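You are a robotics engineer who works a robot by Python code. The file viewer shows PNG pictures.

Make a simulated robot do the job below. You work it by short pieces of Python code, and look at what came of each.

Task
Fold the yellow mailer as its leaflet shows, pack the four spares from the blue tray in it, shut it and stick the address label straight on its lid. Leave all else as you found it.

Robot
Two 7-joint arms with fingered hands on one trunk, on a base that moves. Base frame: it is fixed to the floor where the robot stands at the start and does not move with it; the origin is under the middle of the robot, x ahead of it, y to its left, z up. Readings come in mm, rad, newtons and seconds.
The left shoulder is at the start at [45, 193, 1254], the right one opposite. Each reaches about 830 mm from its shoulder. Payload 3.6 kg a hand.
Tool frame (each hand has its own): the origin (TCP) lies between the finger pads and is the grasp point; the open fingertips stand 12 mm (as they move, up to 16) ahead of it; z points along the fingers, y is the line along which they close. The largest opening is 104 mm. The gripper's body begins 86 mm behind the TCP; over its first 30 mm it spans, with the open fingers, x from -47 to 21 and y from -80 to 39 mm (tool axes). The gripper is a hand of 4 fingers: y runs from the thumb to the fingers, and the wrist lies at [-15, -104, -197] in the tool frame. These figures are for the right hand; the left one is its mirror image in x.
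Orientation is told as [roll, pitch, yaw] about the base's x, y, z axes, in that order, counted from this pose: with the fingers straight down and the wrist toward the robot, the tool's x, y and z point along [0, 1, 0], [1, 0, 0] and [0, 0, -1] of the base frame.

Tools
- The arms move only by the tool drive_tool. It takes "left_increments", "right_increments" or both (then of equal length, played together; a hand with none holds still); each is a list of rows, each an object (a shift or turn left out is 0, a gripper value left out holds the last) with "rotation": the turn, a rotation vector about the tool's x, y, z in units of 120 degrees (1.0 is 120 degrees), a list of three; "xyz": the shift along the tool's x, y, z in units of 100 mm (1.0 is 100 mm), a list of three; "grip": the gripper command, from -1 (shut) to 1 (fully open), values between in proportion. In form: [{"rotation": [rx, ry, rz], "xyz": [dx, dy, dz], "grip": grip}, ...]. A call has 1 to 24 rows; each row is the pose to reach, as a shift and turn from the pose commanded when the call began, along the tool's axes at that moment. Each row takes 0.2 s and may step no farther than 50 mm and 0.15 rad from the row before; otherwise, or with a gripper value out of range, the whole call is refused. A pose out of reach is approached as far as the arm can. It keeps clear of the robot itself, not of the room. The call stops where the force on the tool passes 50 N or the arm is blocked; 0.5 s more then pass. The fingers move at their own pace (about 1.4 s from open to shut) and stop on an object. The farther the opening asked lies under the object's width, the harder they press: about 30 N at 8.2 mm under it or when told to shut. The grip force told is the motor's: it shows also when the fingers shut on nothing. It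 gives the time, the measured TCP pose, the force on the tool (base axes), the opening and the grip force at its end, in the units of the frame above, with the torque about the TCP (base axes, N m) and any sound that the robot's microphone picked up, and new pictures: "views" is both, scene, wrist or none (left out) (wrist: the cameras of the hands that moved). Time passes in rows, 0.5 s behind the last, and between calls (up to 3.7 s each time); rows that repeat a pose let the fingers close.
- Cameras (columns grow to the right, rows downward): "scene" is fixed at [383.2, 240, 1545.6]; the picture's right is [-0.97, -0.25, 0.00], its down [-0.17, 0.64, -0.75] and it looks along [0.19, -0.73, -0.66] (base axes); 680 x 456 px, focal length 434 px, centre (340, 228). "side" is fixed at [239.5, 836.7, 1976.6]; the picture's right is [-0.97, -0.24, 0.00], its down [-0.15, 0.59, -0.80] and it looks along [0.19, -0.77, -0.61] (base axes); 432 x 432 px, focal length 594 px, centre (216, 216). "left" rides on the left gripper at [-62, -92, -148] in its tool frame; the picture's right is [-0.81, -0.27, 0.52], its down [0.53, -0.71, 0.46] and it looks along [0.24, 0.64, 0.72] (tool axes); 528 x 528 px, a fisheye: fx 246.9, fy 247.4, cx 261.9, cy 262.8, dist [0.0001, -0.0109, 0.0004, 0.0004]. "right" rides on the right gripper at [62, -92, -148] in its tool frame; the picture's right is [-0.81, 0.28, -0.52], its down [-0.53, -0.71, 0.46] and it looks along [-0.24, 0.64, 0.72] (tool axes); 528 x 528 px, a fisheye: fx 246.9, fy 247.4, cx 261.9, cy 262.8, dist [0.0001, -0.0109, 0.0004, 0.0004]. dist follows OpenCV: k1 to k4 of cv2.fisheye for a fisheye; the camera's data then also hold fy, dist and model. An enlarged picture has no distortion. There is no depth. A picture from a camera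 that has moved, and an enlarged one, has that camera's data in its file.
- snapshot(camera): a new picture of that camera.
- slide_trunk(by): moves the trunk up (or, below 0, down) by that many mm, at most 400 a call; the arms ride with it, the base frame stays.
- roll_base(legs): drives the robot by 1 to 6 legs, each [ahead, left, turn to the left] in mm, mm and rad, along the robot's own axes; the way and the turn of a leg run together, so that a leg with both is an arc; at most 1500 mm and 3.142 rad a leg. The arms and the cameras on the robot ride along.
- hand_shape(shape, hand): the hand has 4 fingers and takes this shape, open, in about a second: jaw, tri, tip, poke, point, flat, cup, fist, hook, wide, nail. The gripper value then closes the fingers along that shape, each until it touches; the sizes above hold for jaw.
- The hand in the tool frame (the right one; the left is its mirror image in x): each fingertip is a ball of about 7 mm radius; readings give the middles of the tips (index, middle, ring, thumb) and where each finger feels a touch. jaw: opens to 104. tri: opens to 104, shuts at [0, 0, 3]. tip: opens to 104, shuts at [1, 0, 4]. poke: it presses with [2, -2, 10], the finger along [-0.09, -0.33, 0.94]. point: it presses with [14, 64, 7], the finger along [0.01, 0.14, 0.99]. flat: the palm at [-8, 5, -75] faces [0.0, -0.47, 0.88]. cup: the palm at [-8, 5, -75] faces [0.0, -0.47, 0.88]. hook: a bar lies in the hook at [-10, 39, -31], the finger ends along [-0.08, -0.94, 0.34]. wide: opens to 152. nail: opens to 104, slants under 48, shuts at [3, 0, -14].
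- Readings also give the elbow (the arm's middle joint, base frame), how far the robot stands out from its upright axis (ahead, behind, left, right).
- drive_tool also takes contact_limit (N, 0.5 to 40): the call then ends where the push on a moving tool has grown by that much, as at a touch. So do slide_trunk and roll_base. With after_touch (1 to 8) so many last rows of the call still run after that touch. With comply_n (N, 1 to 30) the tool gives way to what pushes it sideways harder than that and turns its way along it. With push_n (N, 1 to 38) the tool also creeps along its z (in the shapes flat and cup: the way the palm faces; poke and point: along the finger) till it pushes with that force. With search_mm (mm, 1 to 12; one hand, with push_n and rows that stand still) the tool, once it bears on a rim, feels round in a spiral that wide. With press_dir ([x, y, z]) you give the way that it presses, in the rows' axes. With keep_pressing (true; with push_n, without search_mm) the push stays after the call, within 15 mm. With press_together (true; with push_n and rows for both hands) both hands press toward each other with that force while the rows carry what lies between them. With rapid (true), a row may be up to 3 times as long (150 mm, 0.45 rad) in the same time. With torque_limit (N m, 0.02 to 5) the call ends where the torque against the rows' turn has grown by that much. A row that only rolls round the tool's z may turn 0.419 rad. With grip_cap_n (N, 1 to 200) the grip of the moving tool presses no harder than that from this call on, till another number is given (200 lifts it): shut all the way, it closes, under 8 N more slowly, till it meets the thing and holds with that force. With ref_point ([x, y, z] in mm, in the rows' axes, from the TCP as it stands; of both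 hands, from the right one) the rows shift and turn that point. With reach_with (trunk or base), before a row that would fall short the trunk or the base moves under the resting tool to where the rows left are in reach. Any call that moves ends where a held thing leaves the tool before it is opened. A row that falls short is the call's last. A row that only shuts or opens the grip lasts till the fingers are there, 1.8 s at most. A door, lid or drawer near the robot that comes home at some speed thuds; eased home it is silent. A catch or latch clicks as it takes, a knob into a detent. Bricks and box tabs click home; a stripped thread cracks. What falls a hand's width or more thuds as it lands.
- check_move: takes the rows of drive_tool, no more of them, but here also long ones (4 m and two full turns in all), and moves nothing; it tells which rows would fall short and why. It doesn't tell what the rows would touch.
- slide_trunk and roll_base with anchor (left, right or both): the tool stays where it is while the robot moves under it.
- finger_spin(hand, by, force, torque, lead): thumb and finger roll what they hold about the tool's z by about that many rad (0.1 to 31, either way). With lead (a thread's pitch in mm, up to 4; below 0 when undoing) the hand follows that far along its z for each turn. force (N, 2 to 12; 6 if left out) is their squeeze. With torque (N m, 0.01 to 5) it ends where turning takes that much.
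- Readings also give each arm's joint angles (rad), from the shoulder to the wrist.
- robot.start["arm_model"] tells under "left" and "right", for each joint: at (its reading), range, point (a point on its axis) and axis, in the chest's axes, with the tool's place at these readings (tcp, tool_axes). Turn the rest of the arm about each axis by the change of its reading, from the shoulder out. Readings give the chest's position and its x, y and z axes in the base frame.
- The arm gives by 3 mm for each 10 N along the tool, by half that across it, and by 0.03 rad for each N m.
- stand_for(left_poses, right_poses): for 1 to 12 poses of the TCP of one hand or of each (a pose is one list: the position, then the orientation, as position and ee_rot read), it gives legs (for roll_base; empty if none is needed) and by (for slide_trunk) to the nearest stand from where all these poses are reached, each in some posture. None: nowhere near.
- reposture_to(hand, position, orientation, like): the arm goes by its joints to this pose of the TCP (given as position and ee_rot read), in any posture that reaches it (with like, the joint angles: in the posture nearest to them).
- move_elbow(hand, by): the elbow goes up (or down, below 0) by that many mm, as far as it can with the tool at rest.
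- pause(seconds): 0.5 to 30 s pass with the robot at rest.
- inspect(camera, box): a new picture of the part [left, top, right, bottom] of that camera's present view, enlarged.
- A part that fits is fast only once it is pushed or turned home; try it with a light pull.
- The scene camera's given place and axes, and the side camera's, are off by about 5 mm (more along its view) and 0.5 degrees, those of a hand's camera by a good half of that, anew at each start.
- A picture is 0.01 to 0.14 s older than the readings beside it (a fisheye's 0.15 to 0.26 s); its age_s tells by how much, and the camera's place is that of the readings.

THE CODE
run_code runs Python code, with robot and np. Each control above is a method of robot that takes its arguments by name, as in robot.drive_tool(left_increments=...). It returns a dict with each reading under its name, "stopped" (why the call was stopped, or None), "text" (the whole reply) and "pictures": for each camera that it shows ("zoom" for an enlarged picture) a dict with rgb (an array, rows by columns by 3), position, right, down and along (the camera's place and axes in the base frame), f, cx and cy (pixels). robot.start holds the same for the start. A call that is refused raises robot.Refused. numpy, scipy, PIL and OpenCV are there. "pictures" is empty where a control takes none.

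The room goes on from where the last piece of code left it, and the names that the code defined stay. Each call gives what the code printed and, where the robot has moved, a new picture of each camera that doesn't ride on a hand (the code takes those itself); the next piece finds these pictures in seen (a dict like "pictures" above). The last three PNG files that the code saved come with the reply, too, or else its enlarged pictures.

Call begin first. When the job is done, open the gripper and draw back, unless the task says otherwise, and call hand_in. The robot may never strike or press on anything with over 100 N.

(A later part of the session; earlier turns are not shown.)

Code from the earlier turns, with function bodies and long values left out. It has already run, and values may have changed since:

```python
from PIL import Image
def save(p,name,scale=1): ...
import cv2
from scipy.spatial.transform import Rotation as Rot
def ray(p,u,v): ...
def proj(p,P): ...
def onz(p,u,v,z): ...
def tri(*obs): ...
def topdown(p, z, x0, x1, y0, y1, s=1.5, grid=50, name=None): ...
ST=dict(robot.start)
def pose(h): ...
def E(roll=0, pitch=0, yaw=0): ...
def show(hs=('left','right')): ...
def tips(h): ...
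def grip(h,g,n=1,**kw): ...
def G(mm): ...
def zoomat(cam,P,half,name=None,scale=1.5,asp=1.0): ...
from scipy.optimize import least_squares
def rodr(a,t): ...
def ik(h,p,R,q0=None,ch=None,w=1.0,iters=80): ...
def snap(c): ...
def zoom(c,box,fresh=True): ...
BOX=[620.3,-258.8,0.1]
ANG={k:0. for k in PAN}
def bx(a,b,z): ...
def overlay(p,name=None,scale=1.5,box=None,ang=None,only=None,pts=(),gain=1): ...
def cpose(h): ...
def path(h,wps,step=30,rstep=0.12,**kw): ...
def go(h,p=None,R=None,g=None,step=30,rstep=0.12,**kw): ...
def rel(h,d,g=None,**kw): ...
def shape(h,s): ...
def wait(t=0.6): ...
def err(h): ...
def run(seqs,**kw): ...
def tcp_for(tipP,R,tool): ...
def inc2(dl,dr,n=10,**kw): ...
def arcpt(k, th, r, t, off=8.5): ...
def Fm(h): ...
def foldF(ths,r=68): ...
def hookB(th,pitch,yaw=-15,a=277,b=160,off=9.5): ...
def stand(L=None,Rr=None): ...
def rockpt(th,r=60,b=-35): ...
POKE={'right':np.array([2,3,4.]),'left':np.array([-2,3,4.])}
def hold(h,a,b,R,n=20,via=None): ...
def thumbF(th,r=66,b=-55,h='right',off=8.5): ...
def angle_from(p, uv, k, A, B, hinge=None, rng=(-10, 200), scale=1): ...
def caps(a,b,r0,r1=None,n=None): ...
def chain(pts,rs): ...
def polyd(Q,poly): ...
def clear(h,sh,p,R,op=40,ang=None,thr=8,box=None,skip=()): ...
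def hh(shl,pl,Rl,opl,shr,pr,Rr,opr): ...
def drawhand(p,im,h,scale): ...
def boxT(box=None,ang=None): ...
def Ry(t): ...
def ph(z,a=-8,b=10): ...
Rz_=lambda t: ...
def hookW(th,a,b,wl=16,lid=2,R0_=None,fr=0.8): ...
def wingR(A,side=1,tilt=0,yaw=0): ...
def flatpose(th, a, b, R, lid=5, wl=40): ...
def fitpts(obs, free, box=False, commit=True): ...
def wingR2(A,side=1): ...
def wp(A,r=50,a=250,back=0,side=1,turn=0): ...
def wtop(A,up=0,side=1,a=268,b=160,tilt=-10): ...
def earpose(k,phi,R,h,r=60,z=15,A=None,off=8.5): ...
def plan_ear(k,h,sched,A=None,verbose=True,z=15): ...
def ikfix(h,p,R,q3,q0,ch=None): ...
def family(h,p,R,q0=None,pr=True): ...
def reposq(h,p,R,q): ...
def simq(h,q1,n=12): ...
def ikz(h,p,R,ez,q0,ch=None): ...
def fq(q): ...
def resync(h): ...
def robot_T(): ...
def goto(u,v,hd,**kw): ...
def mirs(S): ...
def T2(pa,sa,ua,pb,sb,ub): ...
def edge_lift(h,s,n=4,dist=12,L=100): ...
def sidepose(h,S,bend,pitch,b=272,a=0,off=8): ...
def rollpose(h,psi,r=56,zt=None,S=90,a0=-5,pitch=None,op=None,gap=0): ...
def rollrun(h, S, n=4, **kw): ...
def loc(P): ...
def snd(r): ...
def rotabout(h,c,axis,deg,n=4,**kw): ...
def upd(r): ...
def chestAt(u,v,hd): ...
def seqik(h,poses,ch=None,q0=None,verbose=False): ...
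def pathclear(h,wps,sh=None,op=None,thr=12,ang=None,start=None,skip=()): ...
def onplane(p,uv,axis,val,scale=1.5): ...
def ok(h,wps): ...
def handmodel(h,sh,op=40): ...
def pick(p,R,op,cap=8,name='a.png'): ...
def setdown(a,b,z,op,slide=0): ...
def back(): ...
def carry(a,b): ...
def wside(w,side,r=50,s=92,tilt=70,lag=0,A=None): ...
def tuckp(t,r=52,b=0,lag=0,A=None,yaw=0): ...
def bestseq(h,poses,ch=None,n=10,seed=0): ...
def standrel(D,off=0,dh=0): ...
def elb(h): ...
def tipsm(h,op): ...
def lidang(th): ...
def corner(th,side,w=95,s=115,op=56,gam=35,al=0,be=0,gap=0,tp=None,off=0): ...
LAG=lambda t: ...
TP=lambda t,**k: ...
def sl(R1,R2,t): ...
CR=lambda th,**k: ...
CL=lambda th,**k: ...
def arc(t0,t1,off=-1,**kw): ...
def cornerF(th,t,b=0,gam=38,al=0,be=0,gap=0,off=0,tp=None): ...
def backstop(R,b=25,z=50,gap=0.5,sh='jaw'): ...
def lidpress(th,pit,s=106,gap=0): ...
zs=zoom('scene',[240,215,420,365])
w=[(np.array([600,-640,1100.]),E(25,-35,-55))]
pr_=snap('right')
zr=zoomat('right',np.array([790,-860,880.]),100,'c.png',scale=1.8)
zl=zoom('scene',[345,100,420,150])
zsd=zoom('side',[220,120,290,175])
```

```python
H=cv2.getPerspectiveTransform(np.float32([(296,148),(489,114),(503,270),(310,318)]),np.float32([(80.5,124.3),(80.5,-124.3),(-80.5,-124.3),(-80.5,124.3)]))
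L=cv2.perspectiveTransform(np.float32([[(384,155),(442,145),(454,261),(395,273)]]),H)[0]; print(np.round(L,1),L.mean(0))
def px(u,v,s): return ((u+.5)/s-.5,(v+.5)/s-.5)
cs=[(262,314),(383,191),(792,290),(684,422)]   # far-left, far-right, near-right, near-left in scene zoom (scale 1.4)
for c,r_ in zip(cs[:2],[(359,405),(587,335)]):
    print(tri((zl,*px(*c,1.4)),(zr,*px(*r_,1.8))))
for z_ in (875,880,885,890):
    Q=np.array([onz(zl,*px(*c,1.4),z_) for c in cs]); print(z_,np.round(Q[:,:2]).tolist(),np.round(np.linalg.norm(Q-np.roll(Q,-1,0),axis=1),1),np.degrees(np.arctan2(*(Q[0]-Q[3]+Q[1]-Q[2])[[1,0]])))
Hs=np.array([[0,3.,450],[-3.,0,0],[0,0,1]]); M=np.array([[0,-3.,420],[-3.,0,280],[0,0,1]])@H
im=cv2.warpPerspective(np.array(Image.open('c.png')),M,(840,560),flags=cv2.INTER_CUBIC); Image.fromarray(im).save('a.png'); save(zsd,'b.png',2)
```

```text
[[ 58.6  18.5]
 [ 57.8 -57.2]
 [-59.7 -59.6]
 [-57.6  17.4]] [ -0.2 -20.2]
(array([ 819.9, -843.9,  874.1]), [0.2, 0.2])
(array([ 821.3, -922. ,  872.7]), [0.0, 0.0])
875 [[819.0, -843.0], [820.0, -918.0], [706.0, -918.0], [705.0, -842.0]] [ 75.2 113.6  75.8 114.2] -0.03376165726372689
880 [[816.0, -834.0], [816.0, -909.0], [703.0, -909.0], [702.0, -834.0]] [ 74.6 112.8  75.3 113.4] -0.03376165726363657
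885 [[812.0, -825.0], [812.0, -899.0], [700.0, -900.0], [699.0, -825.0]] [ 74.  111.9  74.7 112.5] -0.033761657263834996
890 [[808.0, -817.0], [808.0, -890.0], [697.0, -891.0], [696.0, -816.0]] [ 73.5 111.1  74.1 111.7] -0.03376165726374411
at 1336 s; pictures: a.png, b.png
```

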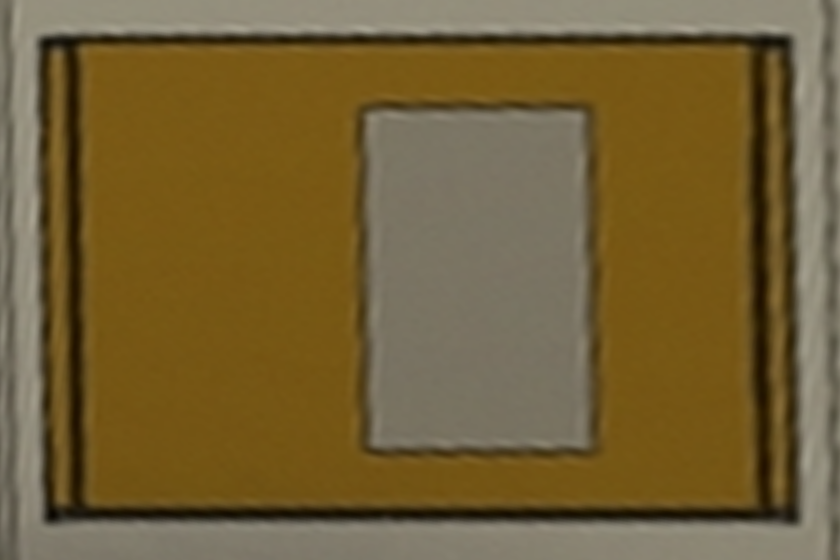

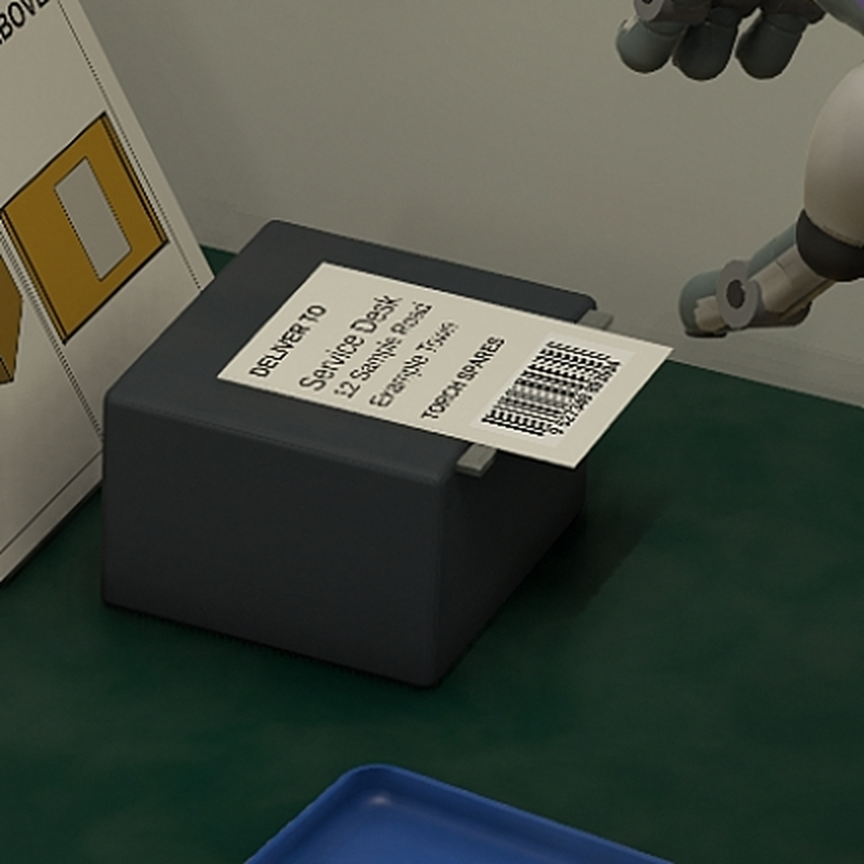

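```python
print([np.round(onz(zl,*px(*c,1.4),871)) for c in [(545,415),(573,424),(697,247),(719,255),(525,432)]])
def FL(yaw=0,tilt=0,roll=0):
    R=np.array([[0,0,1.],[-1,0,0],[0,-1,0]])
    return rodr(np.array([0,0,1.]),np.radians(yaw))@rodr(np.array([0,1.,0]),np.radians(tilt))@rodr(np.array([1.,0,0]),np.radians(roll))@R
LP=np.array([714,-883,873.5])
for st in [(180,-270,-10),(180,-300,-10),(175,-270,-25),(180,-300,-25)]:
    ch=chestAt(*st)
    for yw in (0,-20):
        ps=[(LP+[-70,0,60],FL(yw,5)),(LP+[-50,0,0],FL(yw,5)),(LP,FL(yw,5)),(LP+[-80,0,30],FL(yw,5))]
        n,m,qs=bestseq('right',ps,ch,n=8); print(st,yw,n,m,np.round(qs[2],2) if n>2 else '')
for st in [standrel(520),standrel(520,-60),(180,-270,-10),(150,-150,-15)]:
    ch=chestAt(*st)
    for yw in (0,-20):
        ps=[(bx(-48,-20,z_),FL(BOX[2]+yw,t_)) for z_,t_ in ((160,5),(125,10),(108,16))]+[(bx(-110,-20,112),FL(BOX[2]+yw,16))]
        n,m,qs=bestseq('right',ps,ch,n=8); print(np.round(st),yw,n,m,np.round(qs[2],2) if n>2 else '')
print(ST['trunk travel left (down, up)'])
```

```text
[array([ 739., -836.,  871.]), array([ 731., -835.,  871.]), array([ 738., -935.,  871.]), array([ 732., -934.,  871.]), array([ 740., -826.,  871.])]
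(180, -270, -10) 0 4 1.04 [ 1.1  1.1 -0.7  1.1 -1.5  0.6 -0.6]
(180, -270, -10) -20 4 0.7 [ 1.6  1.2 -1.7  1.3  0.8 -0.3 -2.2]
(180, -300, -10) 0 4 0.93 [ 1.   1.1 -0.7  1.2 -1.6  0.5 -0.4]
(180, -300, -10) -20 4 0.74 [ 1.5  1.2 -1.5  1.4  0.7 -0.5 -2.1]
(175, -270, -25) 0 4 0.71 [ 1.5  0.7 -1.1  0.7 -1.4  0.6 -0.8]
(175, -270, -25) -20 4 0.58 [ 1.6  0.7 -1.4  1.  -2.1  0.5  0.4]
(180, -300, -25) 0 4 0.94 [ 1.5  0.8 -1.2  1.  -1.5  0.6 -0.5]
(180, -300, -25) -20 4 0.75 [ 1.8  0.8 -1.8  1.2  0.8 -0.4 -2.2]
[143. -10. -24.] 0 4 0.18 [ 1.8  0.4 -1.8  2.2  0.6 -1.6 -1.3]
[143. -10. -24.] -20 4 0.29 [ 2.   0.2 -1.9  2.   0.9 -1.6 -0.9]
[118. -65. -24.] 0 4 0.35 [ 2.   0.1 -1.9  2.  -2.4  1.5  2. ]
[118. -65. -24.] -20 4 0.28 [ 2.  -0.  -1.9  1.8  0.9 -1.6 -0.9]
[ 180 -270  -10] 0 0 0 
[ 180 -270  -10] -20 0 0 
[ 150 -150  -15] 0 4 0.24 [ 2.   0.  -2.   2.1  0.9 -1.7 -0.8]
[ 150 -150  -15] -20 4 0.16 [ 2.  -0.1 -2.   1.8 -2.1  1.7  2.5]
[-425.0, 111.0]
at 1336 s; pictures: none, as the robot has not moved
```

```python
for st in [standrel(600),standrel(600,60),standrel(620,80,5),standrel(570,80,10)]:
    ch=chestAt(*st)
    ps=[(bx(-48,-20,z_),FL(BOX[2],t_)) for z_,t_ in ((160,5),(125,10),(108,16))]+[(bx(-110,-20,112),FL(BOX[2],16))]
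    for q0 in ([1.1,1.1,-0.7,1.8,-2.0,1.0,0.9],[1.8,0.4,-1.8,2.2,0.6,-1.6,-1.3]):
        q,e,m,pts=ik('right',*ps[2],q0,ch); print(np.round(st),np.round(q,2),round(e,1),round(m,2),np.round(pts[3]))
    Rp=E(0,0,BOX[2]-45); print('   left',seqik('left',[(tcp_for(bx(42,-20,88),Rp,POKE['left']),Rp)],ch))
w=[(np.array([480,-560,1130.]),E(35,5,-20))]
if ok('right',w): path('right',w,step=25); wait(0.8)
pr_=snap('right'); save(pr_,'a.png',1.4)
topdown(snap('side'),0,-400,600,-900,400,s=0.7,grid=100,name='b.png'); save(snap('side'),'c.png',1.8)
```

```text
[ 70.  22. -24.] [ 1.9  0.4 -1.9  1.9 -2.5  1.4  1.7] 0.0 0.42 [ 284. -382. 1150.]
[ 70.  22. -24.] [ 1.7  0.4 -1.7  1.9  0.6 -1.4 -1.6] 0.0 0.55 [ 270. -384. 1105.]
   left [(0.0, 0.65, 1077)]
[ 94.  77. -24.] [ 1.9  0.6 -1.8  2.  -2.5  1.3  1.6] 0.0 0.35 [ 260. -370. 1136.]
[ 94.  77. -24.] [ 1.7  0.6 -1.6  2.   0.6 -1.4 -1.6] 0.0 0.51 [ 247. -369. 1100.]
   left [(0.0, 0.5, 1088)]
[ 84. 104. -19.] [ 1.8  0.8 -1.7  2.  -2.5  1.3  1.6] 0.0 0.34 [ 243. -360. 1129.]
[ 84. 104. -19.] [ 1.6  0.8 -1.6  2.   0.6 -1.4 -1.7] 0.0 0.49 [ 234. -358. 1101.]
   left [(0.1, 0.14, 1126)]
[130.  83. -14.] [ 1.7  0.9 -1.7  2.3 -2.6  1.4  1.7] 0.0 0.25 [ 285. -390. 1121.]
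[130.  83. -14.] [ 1.6  0.9 -1.6  2.3  0.5 -1.5 -1.6] 0.0 0.25 [ 276. -389. 1099.]
   left [(0.0, 0.24, 1103)]
at 1339 s; pictures: scene, side, a.png, b.png, c.png
```

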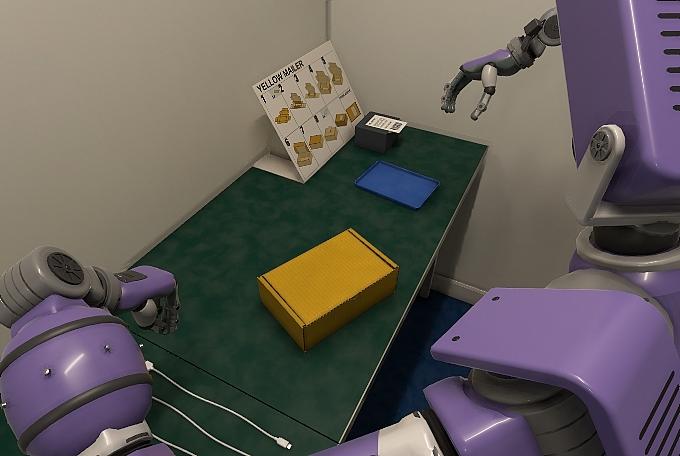

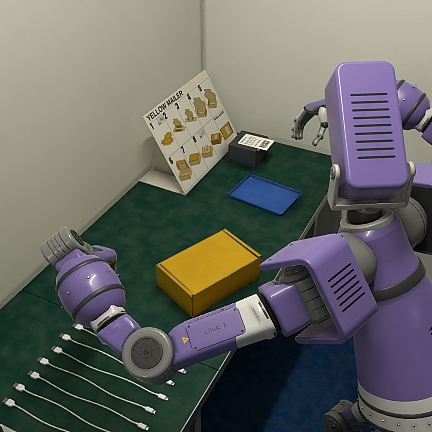

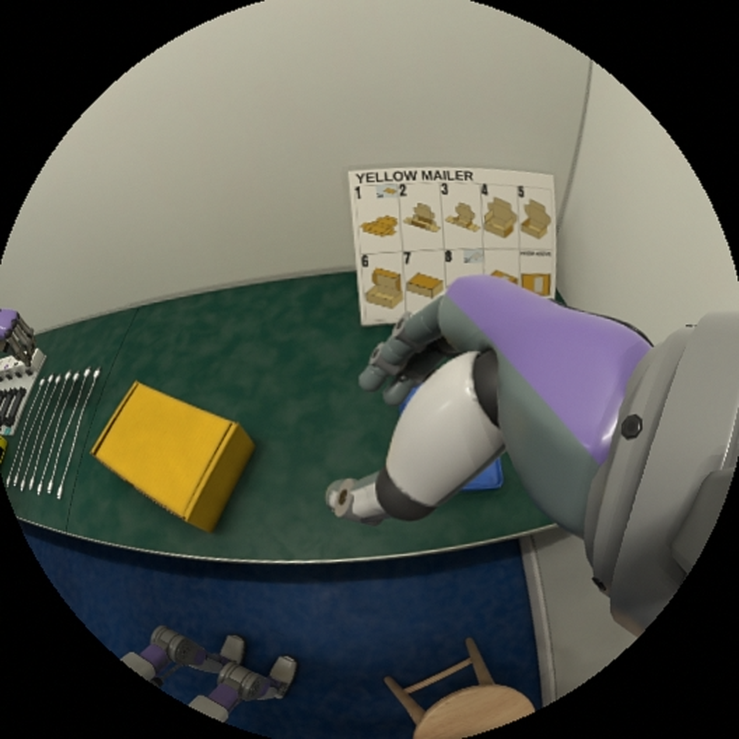

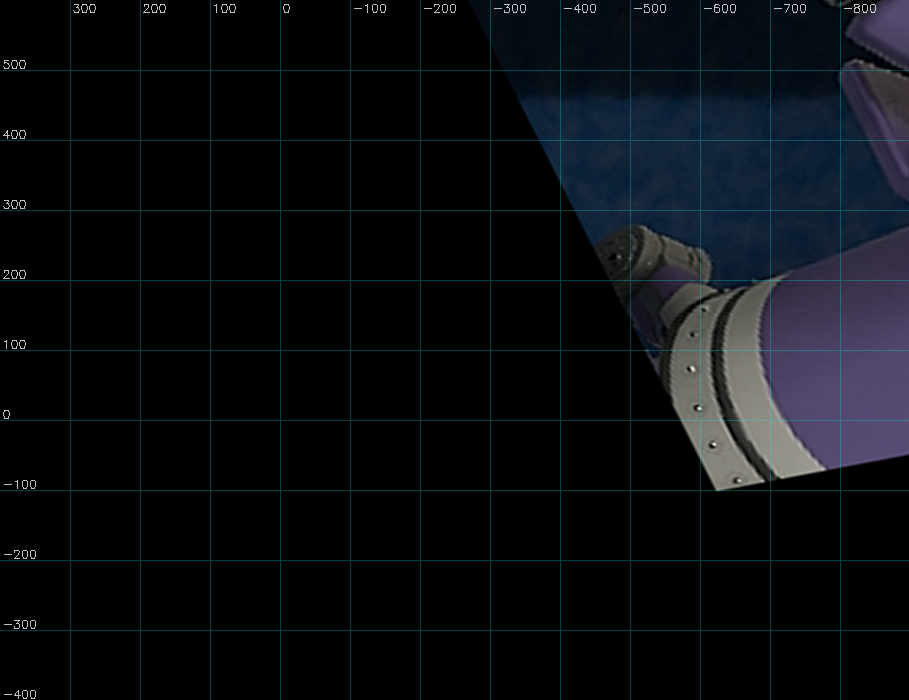

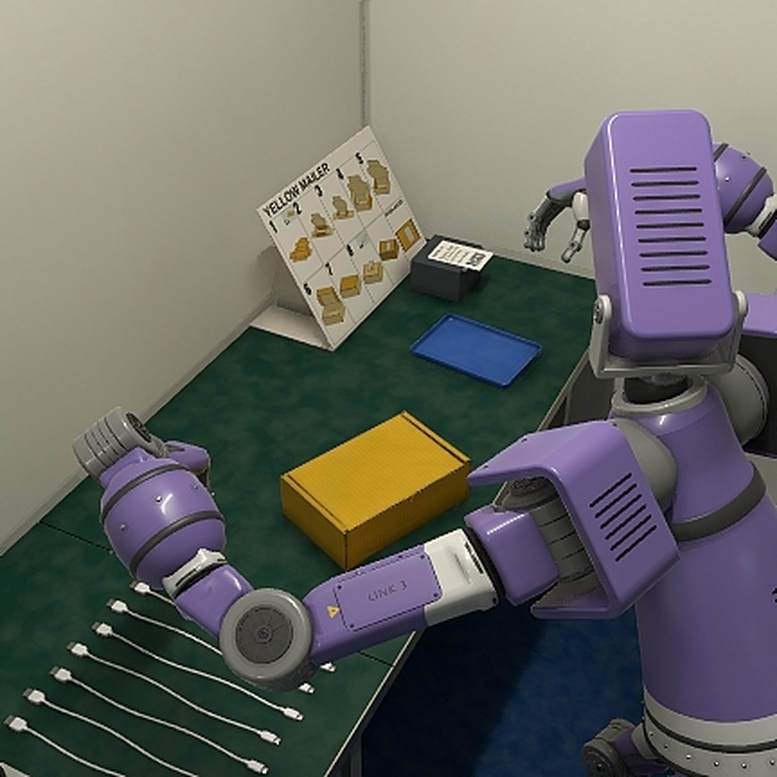

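```python
goto(180,-270,-10); show()
pre=(LP+[-130,50,170],FL(0,10))
for q0 in ([1.1,1.1,-0.7,1.1,-1.5,0.6,-0.6],[1.6,1.2,-1.7,1.3,0.8,-0.3,-2.2]):
    q,e,m,pts=ik('right',*pre,q0); print(np.round(q,2),round(e,1),round(m,2),np.round(pts[3])); simq('right',q)
    print(seqik('right',[(LP+[-60,0,60],FL(0,5)),(LP+[-50,0,0],FL(0,3)),(LP,FL(0,3))],q0=q,verbose=True))
```

```text
None (array([ 177.7, -267.9]), np.float64(-10.026761414789407))
left p [ 746.   -13.1 1001.2] eul [  0.1  -0.2 -75.3] F [-0.8  0.5 -0.4] open 0.1 gF 24.8 jaw q [1.34, 1.06, -0.52, 1.42, 1.71, -1.56, -0.93]
right p [ 606.9 -691.3 1128.6] eul [ 34.7   5.1 -11.3] F [ 0.1 -0.1 -0.1] open 54.9 gF 0.0 jaw q [1.69, 1.43, -0.88, 1.69, 1.89, -1.21, 0.5]
[ 1.   1.9 -0.8  1.9 -1.3  0.5 -0.2] 0.0 0.62 [ 137. -767. 1268.]
tcp range [ 584.  -921.5 1043.5] [ 648.9 -692.  1186.8] {}
[0.96, 1.42, -0.8, 1.43, -1.3, 0.47, -0.47] (0.0, 1.09, 1143) [ 205. -781. 1144.]
[0.93, 1.28, -0.83, 1.27, -1.16, 0.38, -0.71] (0.0, 1.23, 1103) [ 225. -772. 1103.]
[1.15, 1.13, -0.94, 1.08, -1.24, 0.46, -0.7] (0.0, 1.04, 1085) [ 272. -759. 1085.]
[(0.0, 1.09, 1143), (0.0, 1.23, 1103), (0.0, 1.04, 1085)]
[ 1.8  1.8 -1.4  1.9  1.6 -0.7 -3. ] 75.1 0.0 [ 123. -773. 1206.]
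tcp range [ 580.4 -842.5 1040.1] [ 607.4 -692.  1128.2] {}
[0.53, 1.26, -0.17, 1.45, 1.57, -0.65, -3.0] (183.6, 0.0, 1094) [ 194. -769. 1095.]
[0.59, 1.09, -0.22, 1.31, 1.56, -0.58, -3.0] (241.9, 0.0, 1048) [ 209. -750. 1048.]
[0.89, 1.02, -0.47, 1.13, 1.56, -0.6, -3.0] (250.9, 0.0, 1045) [ 261. -743. 1046.]
[(183.6, 0.0, 1094), (241.9, 0.0, 1048), (250.9, 0.0, 1045)]
at 1342 s; pictures: scene, side
```

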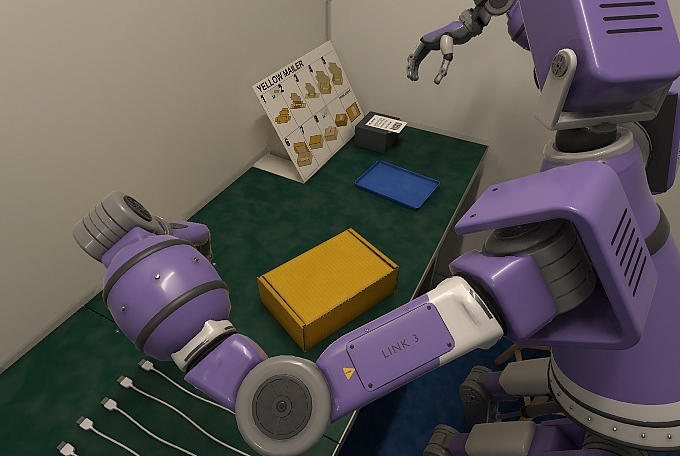

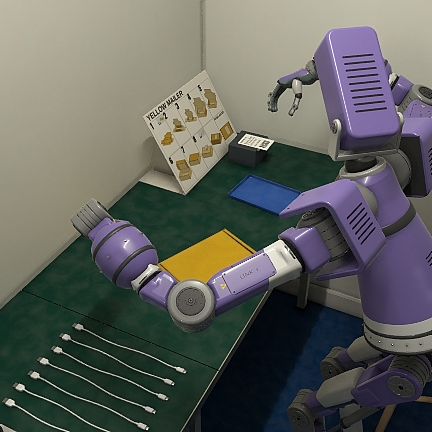

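```python
pre=(LP+[-110,110,170],FL(0,10))
q,e,m,pts=ik('right',*pre,[1.1,1.1,-0.7,1.1,-1.5,0.6,-0.6]); print(np.round(q,2),e,m); simq('right',q)
grip('right',G(30),n=2)
reposq('right',*pre,q)
w=[(LP+[-80,0,70],FL(0,5)),(LP+[-60,0,8],FL(0,3))]
if ok('right',w+[(LP,FL(0,3))]):
    path('right',w,step=20); wait(0.8); show('right'); print(elb('right'),ST['right_fingertips'])
    pr_=snap('right'); save(pr_,'a.png',1.4); zr2=zoomat('right',LP+[30,0,0],75,'b.png',scale=1.8)
    zl2=zoom('scene',[360,95,450,160]); save(zl2,'c.png',1.4)
```

```text
[ 0.9  1.8 -0.7  2.1 -1.7  0.6  0.3] 0.004530031574750478 0.45803360863977316
tcp range [ 604.  -879.8 1043.5] [ 671.9 -692.  1208.9] {}
right p [ 604.2 -773.1 1042.9] eul [ -0.3  80.  179.6] F [ 0.6 -0.3 -0.2] open 29.9 gF 0.1 jaw q [0.92, 1.81, -0.69, 2.05, -1.67, 0.56, 0.29]
right p [ 653.6 -883.7  882. ] eul [   2.5   87.  -177.5] F [-0.2  0.3 -0.2] open 29.9 gF 0.0 jaw q [0.84, 1.31, -0.75, 1.31, -1.17, 0.38, -0.7]
[ 212.6 -769.3 1108.9] [[5.6, 22.1, 4.1], [-11.0, 23.5, 3.4], [-27.4, 22.7, -0.1], [0.0, -23.3, 3.5]]
at 1351 s; pictures: scene, side, a.png, b.png, c.png
```

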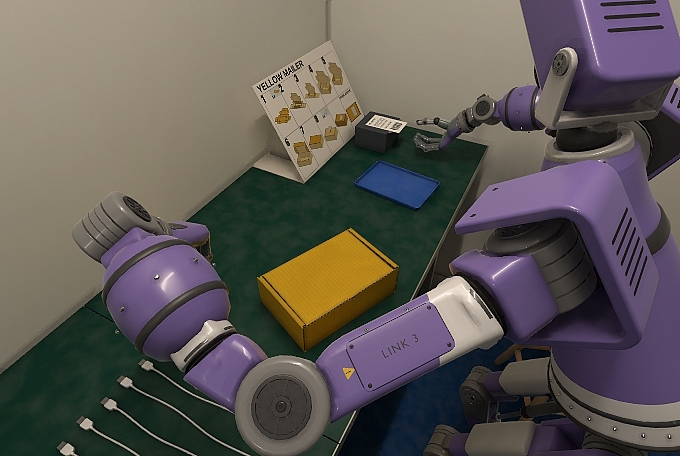

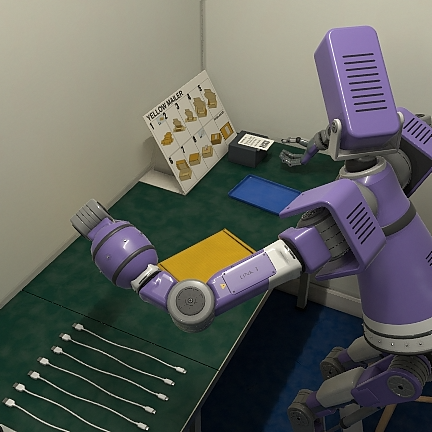

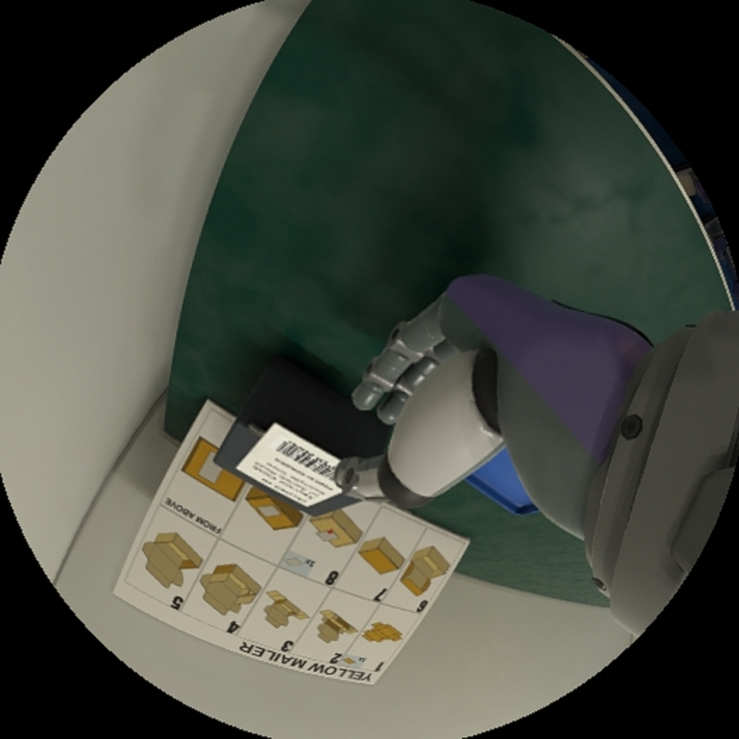

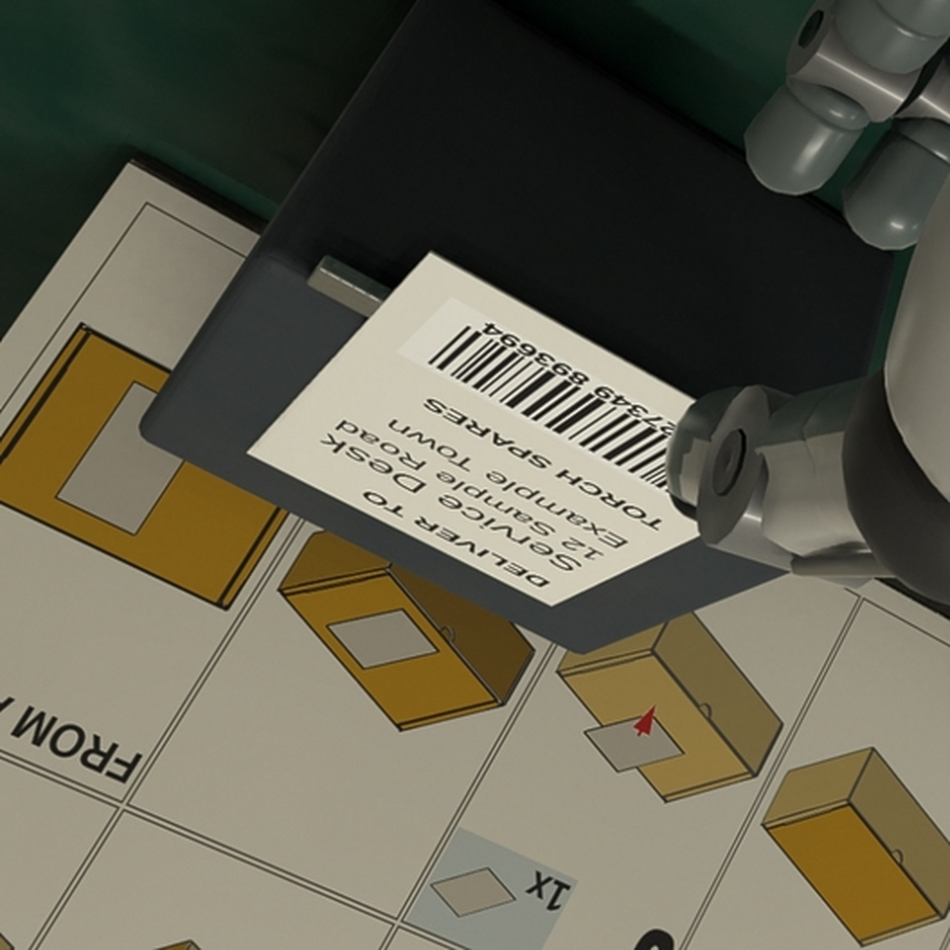

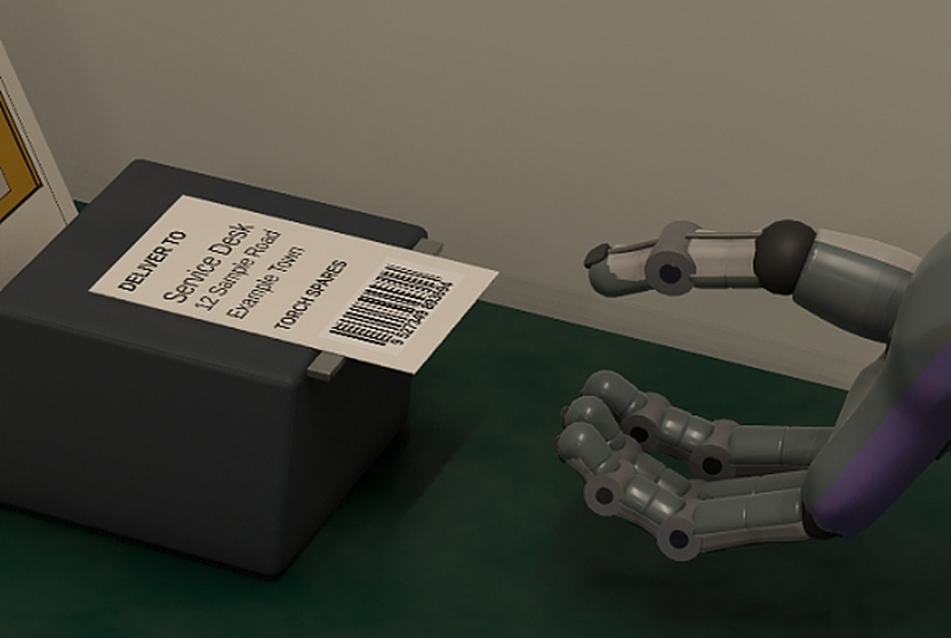

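```python
cs2=[(89,291),(183,195),(500,272),(413,375)]; cr2=[(551,605),(247,453),(431,252)]
for c,r_ in zip(cs2,cr2): print(tri((zl2,*px(*c,1.4)),(zr2,*px(*r_,1.8))))
# label pose from the hand camera alone (known size, level)
def rs(x):
    c,s=np.cos(x[3]),np.sin(x[3]); Q=[np.array([x[0]+c*a-s*b,x[1]+s*a+c*b,x[2]]) for a,b in ((57,38),(57,-38),(-57,-38))]
    return np.concatenate([proj(zr2,q)-np.array(px(*r_,1.8)) for q,r_ in zip(Q,cr2)])
so=least_squares(rs,[763,-883,873,0]); print(so.x[:3],np.degrees(so.x[3]),np.round(so.fun,1))
print(np.round(proj(zl2,tips('right'))*1.4))
overlay(zl2,'a.png',1.4,only=[],pts=list(tips('right')))
```

```text
(array([ 819.3, -841.4,  876.7]), [1.1, 1.1])
(array([ 819.5, -917. ,  876.8]), [1.2, 1.2])
(array([ 705.8, -917.1,  876.4]), [0.9, 0.9])
[ 762.5 -879.5  877.8] -0.111436795350259 [ 0.4  0.2 -0.2 -0.7 -0.2  0.4]
[[606. 388.]
 [591. 416.]
 [583. 439.]
 [613. 266.]]
at 1351 s; pictures: a.png
```

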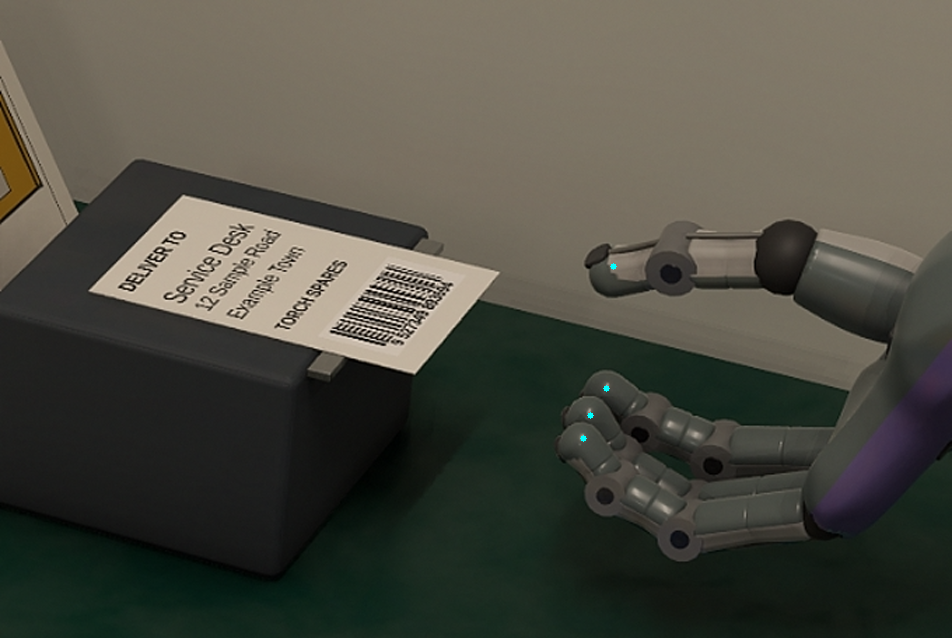

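```python
LG=np.array([712,-884,876.3]); RL_=FL(0,0)
go('right',LG+[-30,0,0],RL_,step=10); go('right',LG,RL_,step=4,contact_limit=2); wait(0.8); show('right')
save(zoom('scene',[360,95,450,160]),'a.png',1.3)
grip('right',-1,n=3,grip_cap_n=7); wait(0.8); show('right'); print(ST['right_touch'],ST['right_fingertips'])
save(zoom('scene',[360,95,450,160]),'b.png',1.3); zoomat('right',LG+[40,0,0],75,'c.png',scale=1.6)
```

```text
right p [ 711.7 -885.3  878.1] eul [134.4  90.  -45.4] F [0.1 0.1 0.1] open 29.9 gF 0.1 jaw q [1.02, 1.09, -0.75, 1.07, -1.24, 0.47, -0.79]
right p [ 711.6 -885.3  878.1] eul [140.5  90.  -39.2] F [-0.8 -0.3  0.4] open 0.1 gF 7.2 jaw q [1.02, 1.09, -0.75, 1.07, -1.24, 0.47, -0.79]
[[5.9, -3.3, 3.9], None, [-27.8, -3.9, 1.5], [0.3, -3.7, 3.4]] [[6.0, 1.1, 4.1], [-11.8, 3.8, 1.5], [-28.7, 0.8, 1.3], [0.2, -9.1, 1.8]]
at 1358 s; pictures: scene, side, a.png, b.png, c.png
```

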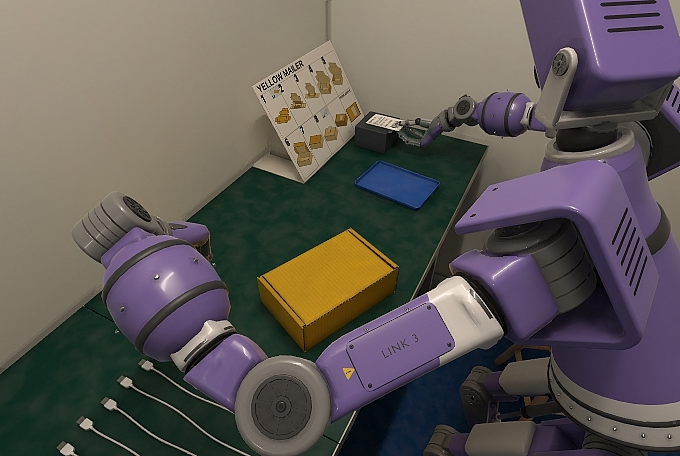

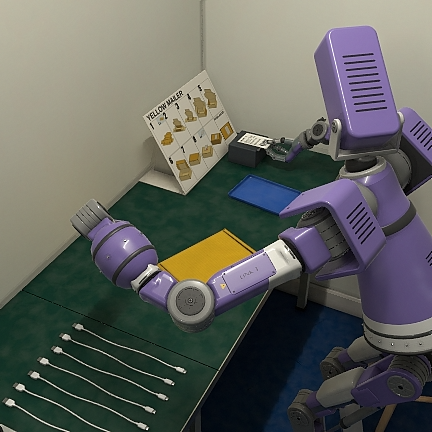

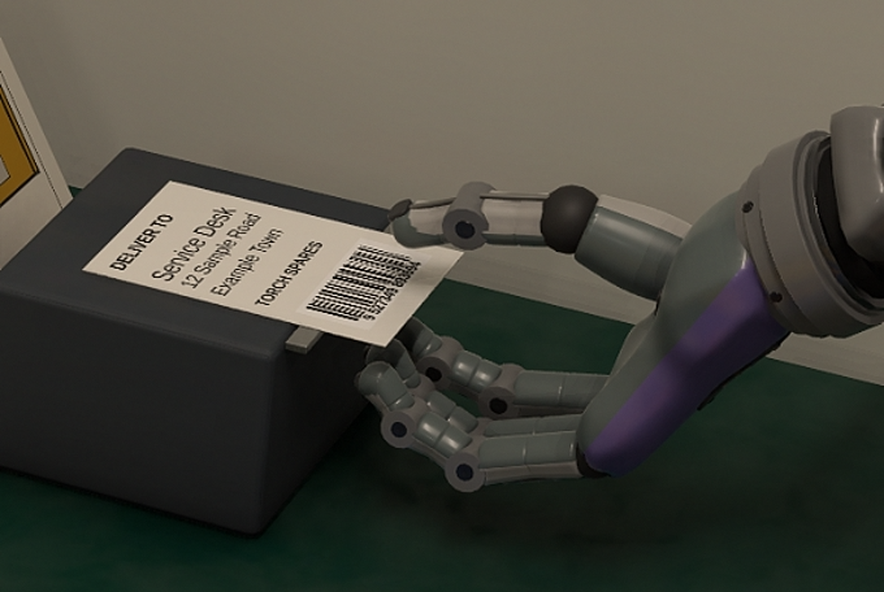

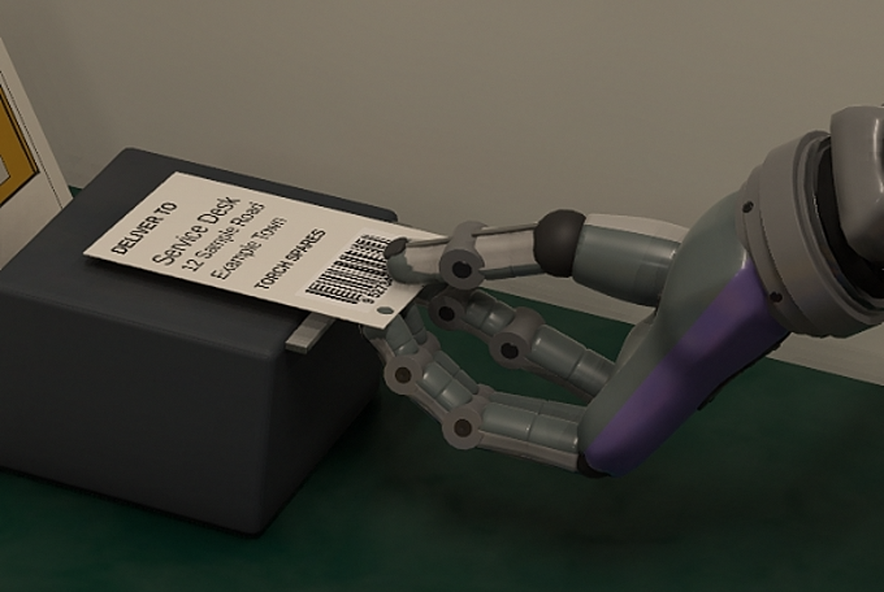

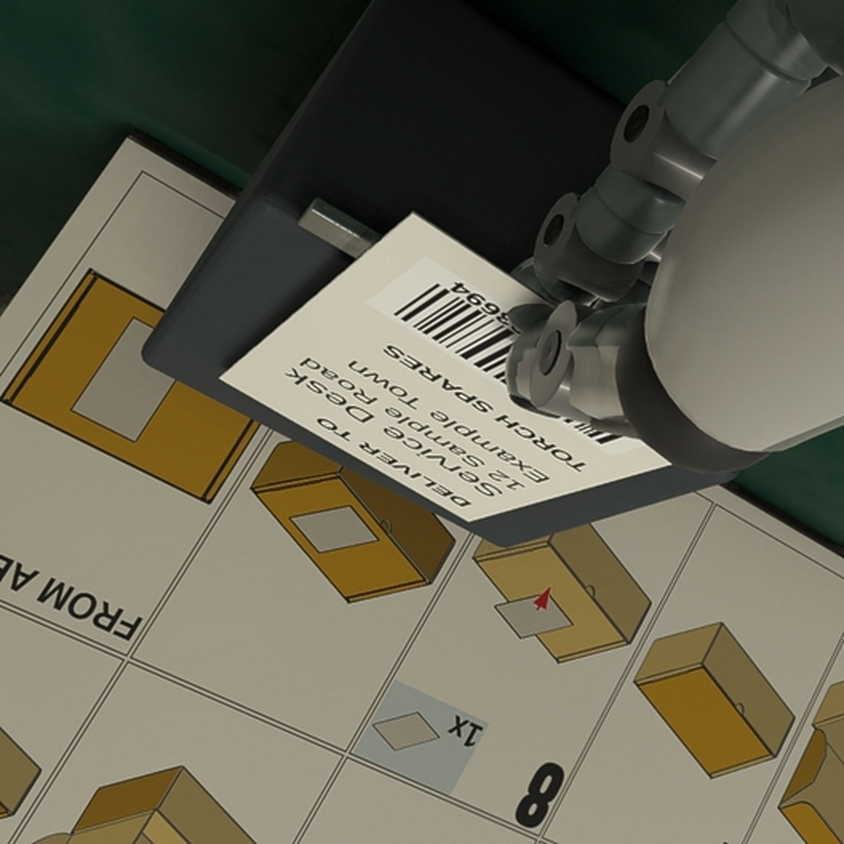

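```python
p,R=cpose('right')
go('right',p+[-8,0,10],R,step=3,contact_limit=4); show('right'); print(ST['right_touch'])
path('right',[(p+[-40,10,50],R),(p+[-80,110,130],R)],step=12); wait(1); show('right'); print(ST['right_touch'])
p,R=pose('right')
zr3=zoomat('right',p+R[:,2]*45,75,'a.png',scale=1.8); zl3=zoomat('scene',p+R[:,2]*40,65,'b.png',scale=1.5,asp=1.5)
```

```text
right p [ 704.7 -884.8  887.7] eul [-52.9  89.8 127.3] F [-0.2  0.4  1.2] open 0.1 gF 7.0 jaw q [1.0, 1.14, -0.75, 1.12, -1.24, 0.46, -0.75]
[[6.1, -3.7, 4.1], None, [-27.4, -5.2, 0.8], [0.5, -3.8, 2.6]]
right p [ 631.7 -773.6 1005. ] eul [143.1  89.9 -36.6] F [-0.  -0.7  0.7] open 0.1 gF 6.5 jaw q [0.96, 1.68, -0.87, 1.99, -2.09, 0.32, 0.55]
[[7.7, -1.9, 4.0], None, [-26.8, -4.7, -0.7], [-1.7, -3.3, 2.5]]
at 1364 s; pictures: scene, side, a.png, b.png
```

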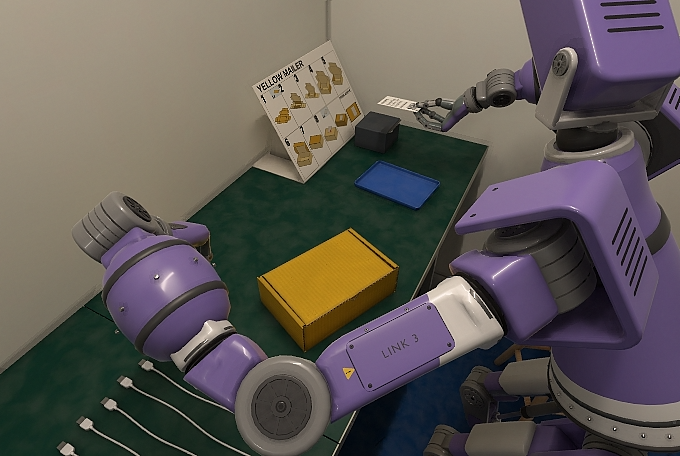

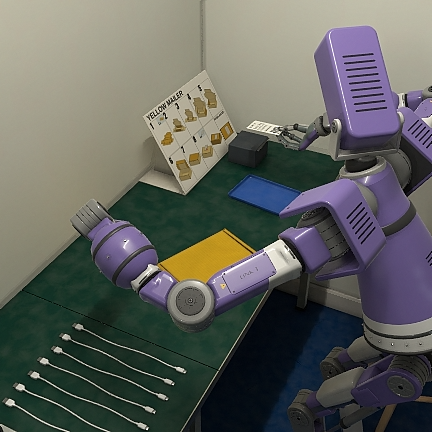

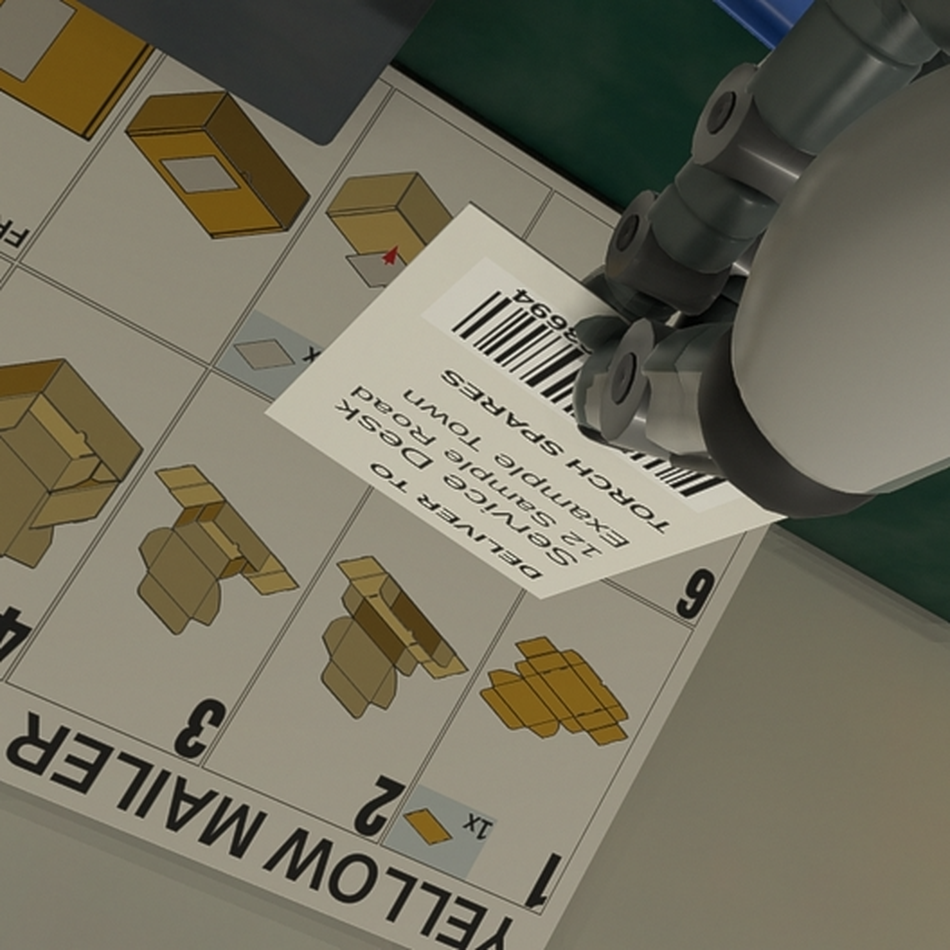

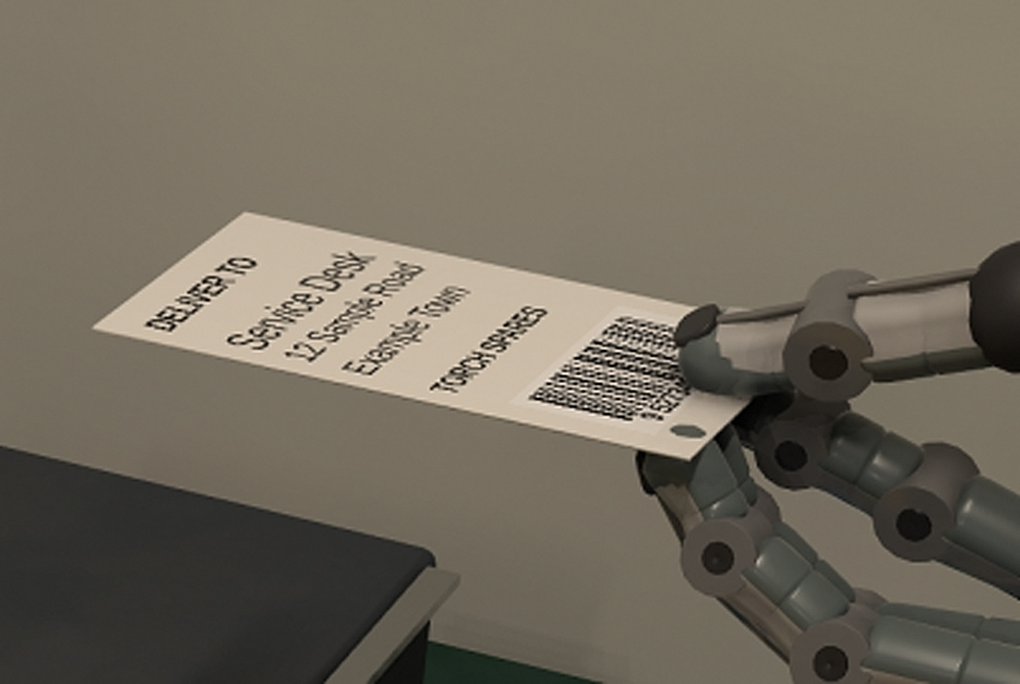

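```python
LC=np.array([(57,38,0),(57,-38,0),(-57,-38,0),(-57,38,0.)])  # far-left, far-right, near-right, near-left
def fitlabel(obs,c0,R0):
    def rs(x):
        Rl=R0@Rot.from_rotvec(x[3:]).as_matrix(); out=[]
        for pic,s,d in obs:
            for k,uv in d.items():
                o,dd=ray(pic,*px(*uv,s)); Q=x[:3]+Rl@LC[k]-o; out.append(Q-dd*(Q@dd))
        return np.concatenate(out)
    so=least_squares(rs,np.r_[c0,0,0,0]); print('label fit max res',np.abs(so.fun).max().round(2))
    return so.x[:3],R0@Rot.from_rotvec(so.x[3:]).as_matrix()
c_,Rl_=fitlabel([(zr3,1.8,{0:(540,599),1:(264,412),2:(470,202)}),(zl3,1.5,{0:(92,327),1:(245,212),3:(692,459)})],p+R[:,2]*50,np.eye(3))
print(R.T@(c_-p),Rot.from_matrix(Rl_).as_euler('xyz',degrees=True),ST['right_fingertips'])
st=standrel(600,20); ch=chestAt(*st)
(u0,v0),h0=robot_T(); Q=rodr(np.array([0,0,1.]),np.radians(st[2]-h0)); p2=np.array([st[0],st[1],0])+Q@(p-np.array([u0,v0,0])); print(st,p2,loc(p2))
ps=[(p2+(bx(-48,-20,200)-p2)*t,FL(st[2]-h0+(BOX[2]-st[2]+h0)*t,5*t)) for t in np.linspace(0,1,7)]+[(bx(-48,-20,108),FL(BOX[2],16))]
print(seqik('right',ps,ch,verbose=True))
```

```text
label fit max res 0.67
[-4.1 -3.8 50.3] [6.3 0.2 0.8] [[5.8, 4.1, 4.9], [-11.8, 3.8, 1.5], [-28.5, -0.4, 0.3], [0.2, -8.1, 3.3]]
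(np.float64(77.89173440247522), np.float64(40.60755284335282), np.float64(-24.231025926961998)) [ 393.9 -561.2 1005. ] [ -64.9 -399.   202.5]
[1.15, 1.66, -1.04, 1.99, -2.09, 0.35, 0.53] (0.0, 0.53, 1206) [ -63. -453. 1206.]
[1.03, 1.55, -0.86, 2.14, -2.42, 0.6, 0.88] (0.0, 0.37, 1180) [ -42. -460. 1181.]
[0.74, 1.22, -0.42, 2.25, -2.51, 1.01, 0.81] (0.0, 0.26, 1088) [  -8. -451. 1089.]
[1.21, 1.13, -0.95, 2.3, -2.64, 1.19, 1.07] (0.0, 0.21, 1094) [  53. -460. 1094.]
[1.69, 0.96, -1.49, 2.29, -2.68, 1.32, 1.38] (0.0, 0.18, 1132) [ 133. -460. 1132.]
[1.93, 0.71, -1.74, 2.22, -2.63, 1.42, 1.63] (0.0, 0.24, 1167) [ 213. -433. 1168.]
[2.06, 0.45, -1.86, 2.09, -2.52, 1.46, 1.81] (0.0, 0.35, 1198) [ 279. -384. 1199.]
[1.89, 0.43, -1.85, 1.93, -2.47, 1.34, 1.71] (0.0, 0.39, 1147) [ 278. -379. 1147.]
[(0.0, 0.53, 1206), (0.0, 0.37, 1180), (0.0, 0.26, 1088), (0.0, 0.21, 1094), (0.0, 0.18, 1132), (0.0, 0.24, 1167), (0.0, 0.35, 1198), (0.0, 0.39, 1147)]
at 1364 s; pictures: none, as the robot has not moved
```

```python
goto(*st); show(); print(ST['right_touch'],ST['right_fingertips'])
p2,R2=pose('right')
w=[(p2+(bx(-48,-20,190)-p2)*t,sl(R2,FL(BOX[2],8,-6),t)) for t in np.linspace(0,1,7)[1:]]
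if ok('right',w+[(bx(-48,-20,108),FL(BOX[2],16,-6))]):
    path('right',w,step=18,rstep=0.06); wait(1); show('right'); print(ST['right_touch'],ST['right_fingertips'],elb('right'))
    p,R=pose('right')
    zr4=zoomat('right',p+R[:,2]*45,75,'a.png',scale=1.8); zl4=zoomat('scene',p+R[:,2]*40,65,'b.png',scale=1.5,asp=1.5); save(snap('right'),'c.png',1.5)
```

```text
None (array([82.8, 40.9]), np.float64(-24.293410513546906))
left p [ 695.5  152.  1001.8] eul [  0.1  -0.2 -89.7] F [-0.7  0.4  0. ] open 0.1 gF 25.0 jaw q [1.33, 1.06, -0.52, 1.42, 1.71, -1.55, -0.93]
right p [ 395.8 -557.1 1005.9] eul [-21.1  90.  145. ] F [ 0.6 -0.2  0.5] open 0.1 gF 7.0 jaw q [0.96, 1.68, -0.87, 1.99, -2.09, 0.32, 0.55]
[[7.3, -3.7, 3.8], None, [-27.3, -4.7, -0.3], [-1.1, -4.5, 3.4]] [[6.3, 1.2, 3.5], [-11.8, 3.8, 1.5], [-28.5, -0.4, 0.3], [0.9, -8.5, 2.9]]
right p [ 565.8 -224.4  991. ] eul [  36.9   80.2 -166.8] F [ 0.4  0.9 -0.2] open 0.1 gF 7.5 jaw q [1.58, 0.45, -1.36, 2.06, -2.73, 1.74, 1.32]
[[5.3, -2.3, 3.3], [-11.6, -1.9, 3.6], [-27.7, -3.3, 0.9], [0.0, -3.0, 2.5]] [[5.7, 3.5, 3.5], [-11.1, 3.9, 3.1], [-28.7, 3.4, -0.8], [0.2, -8.1, 3.5]] [ 260.5 -370.7 1074.5]
at 1374 s; pictures: scene, side, a.png, b.png, c.png
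```

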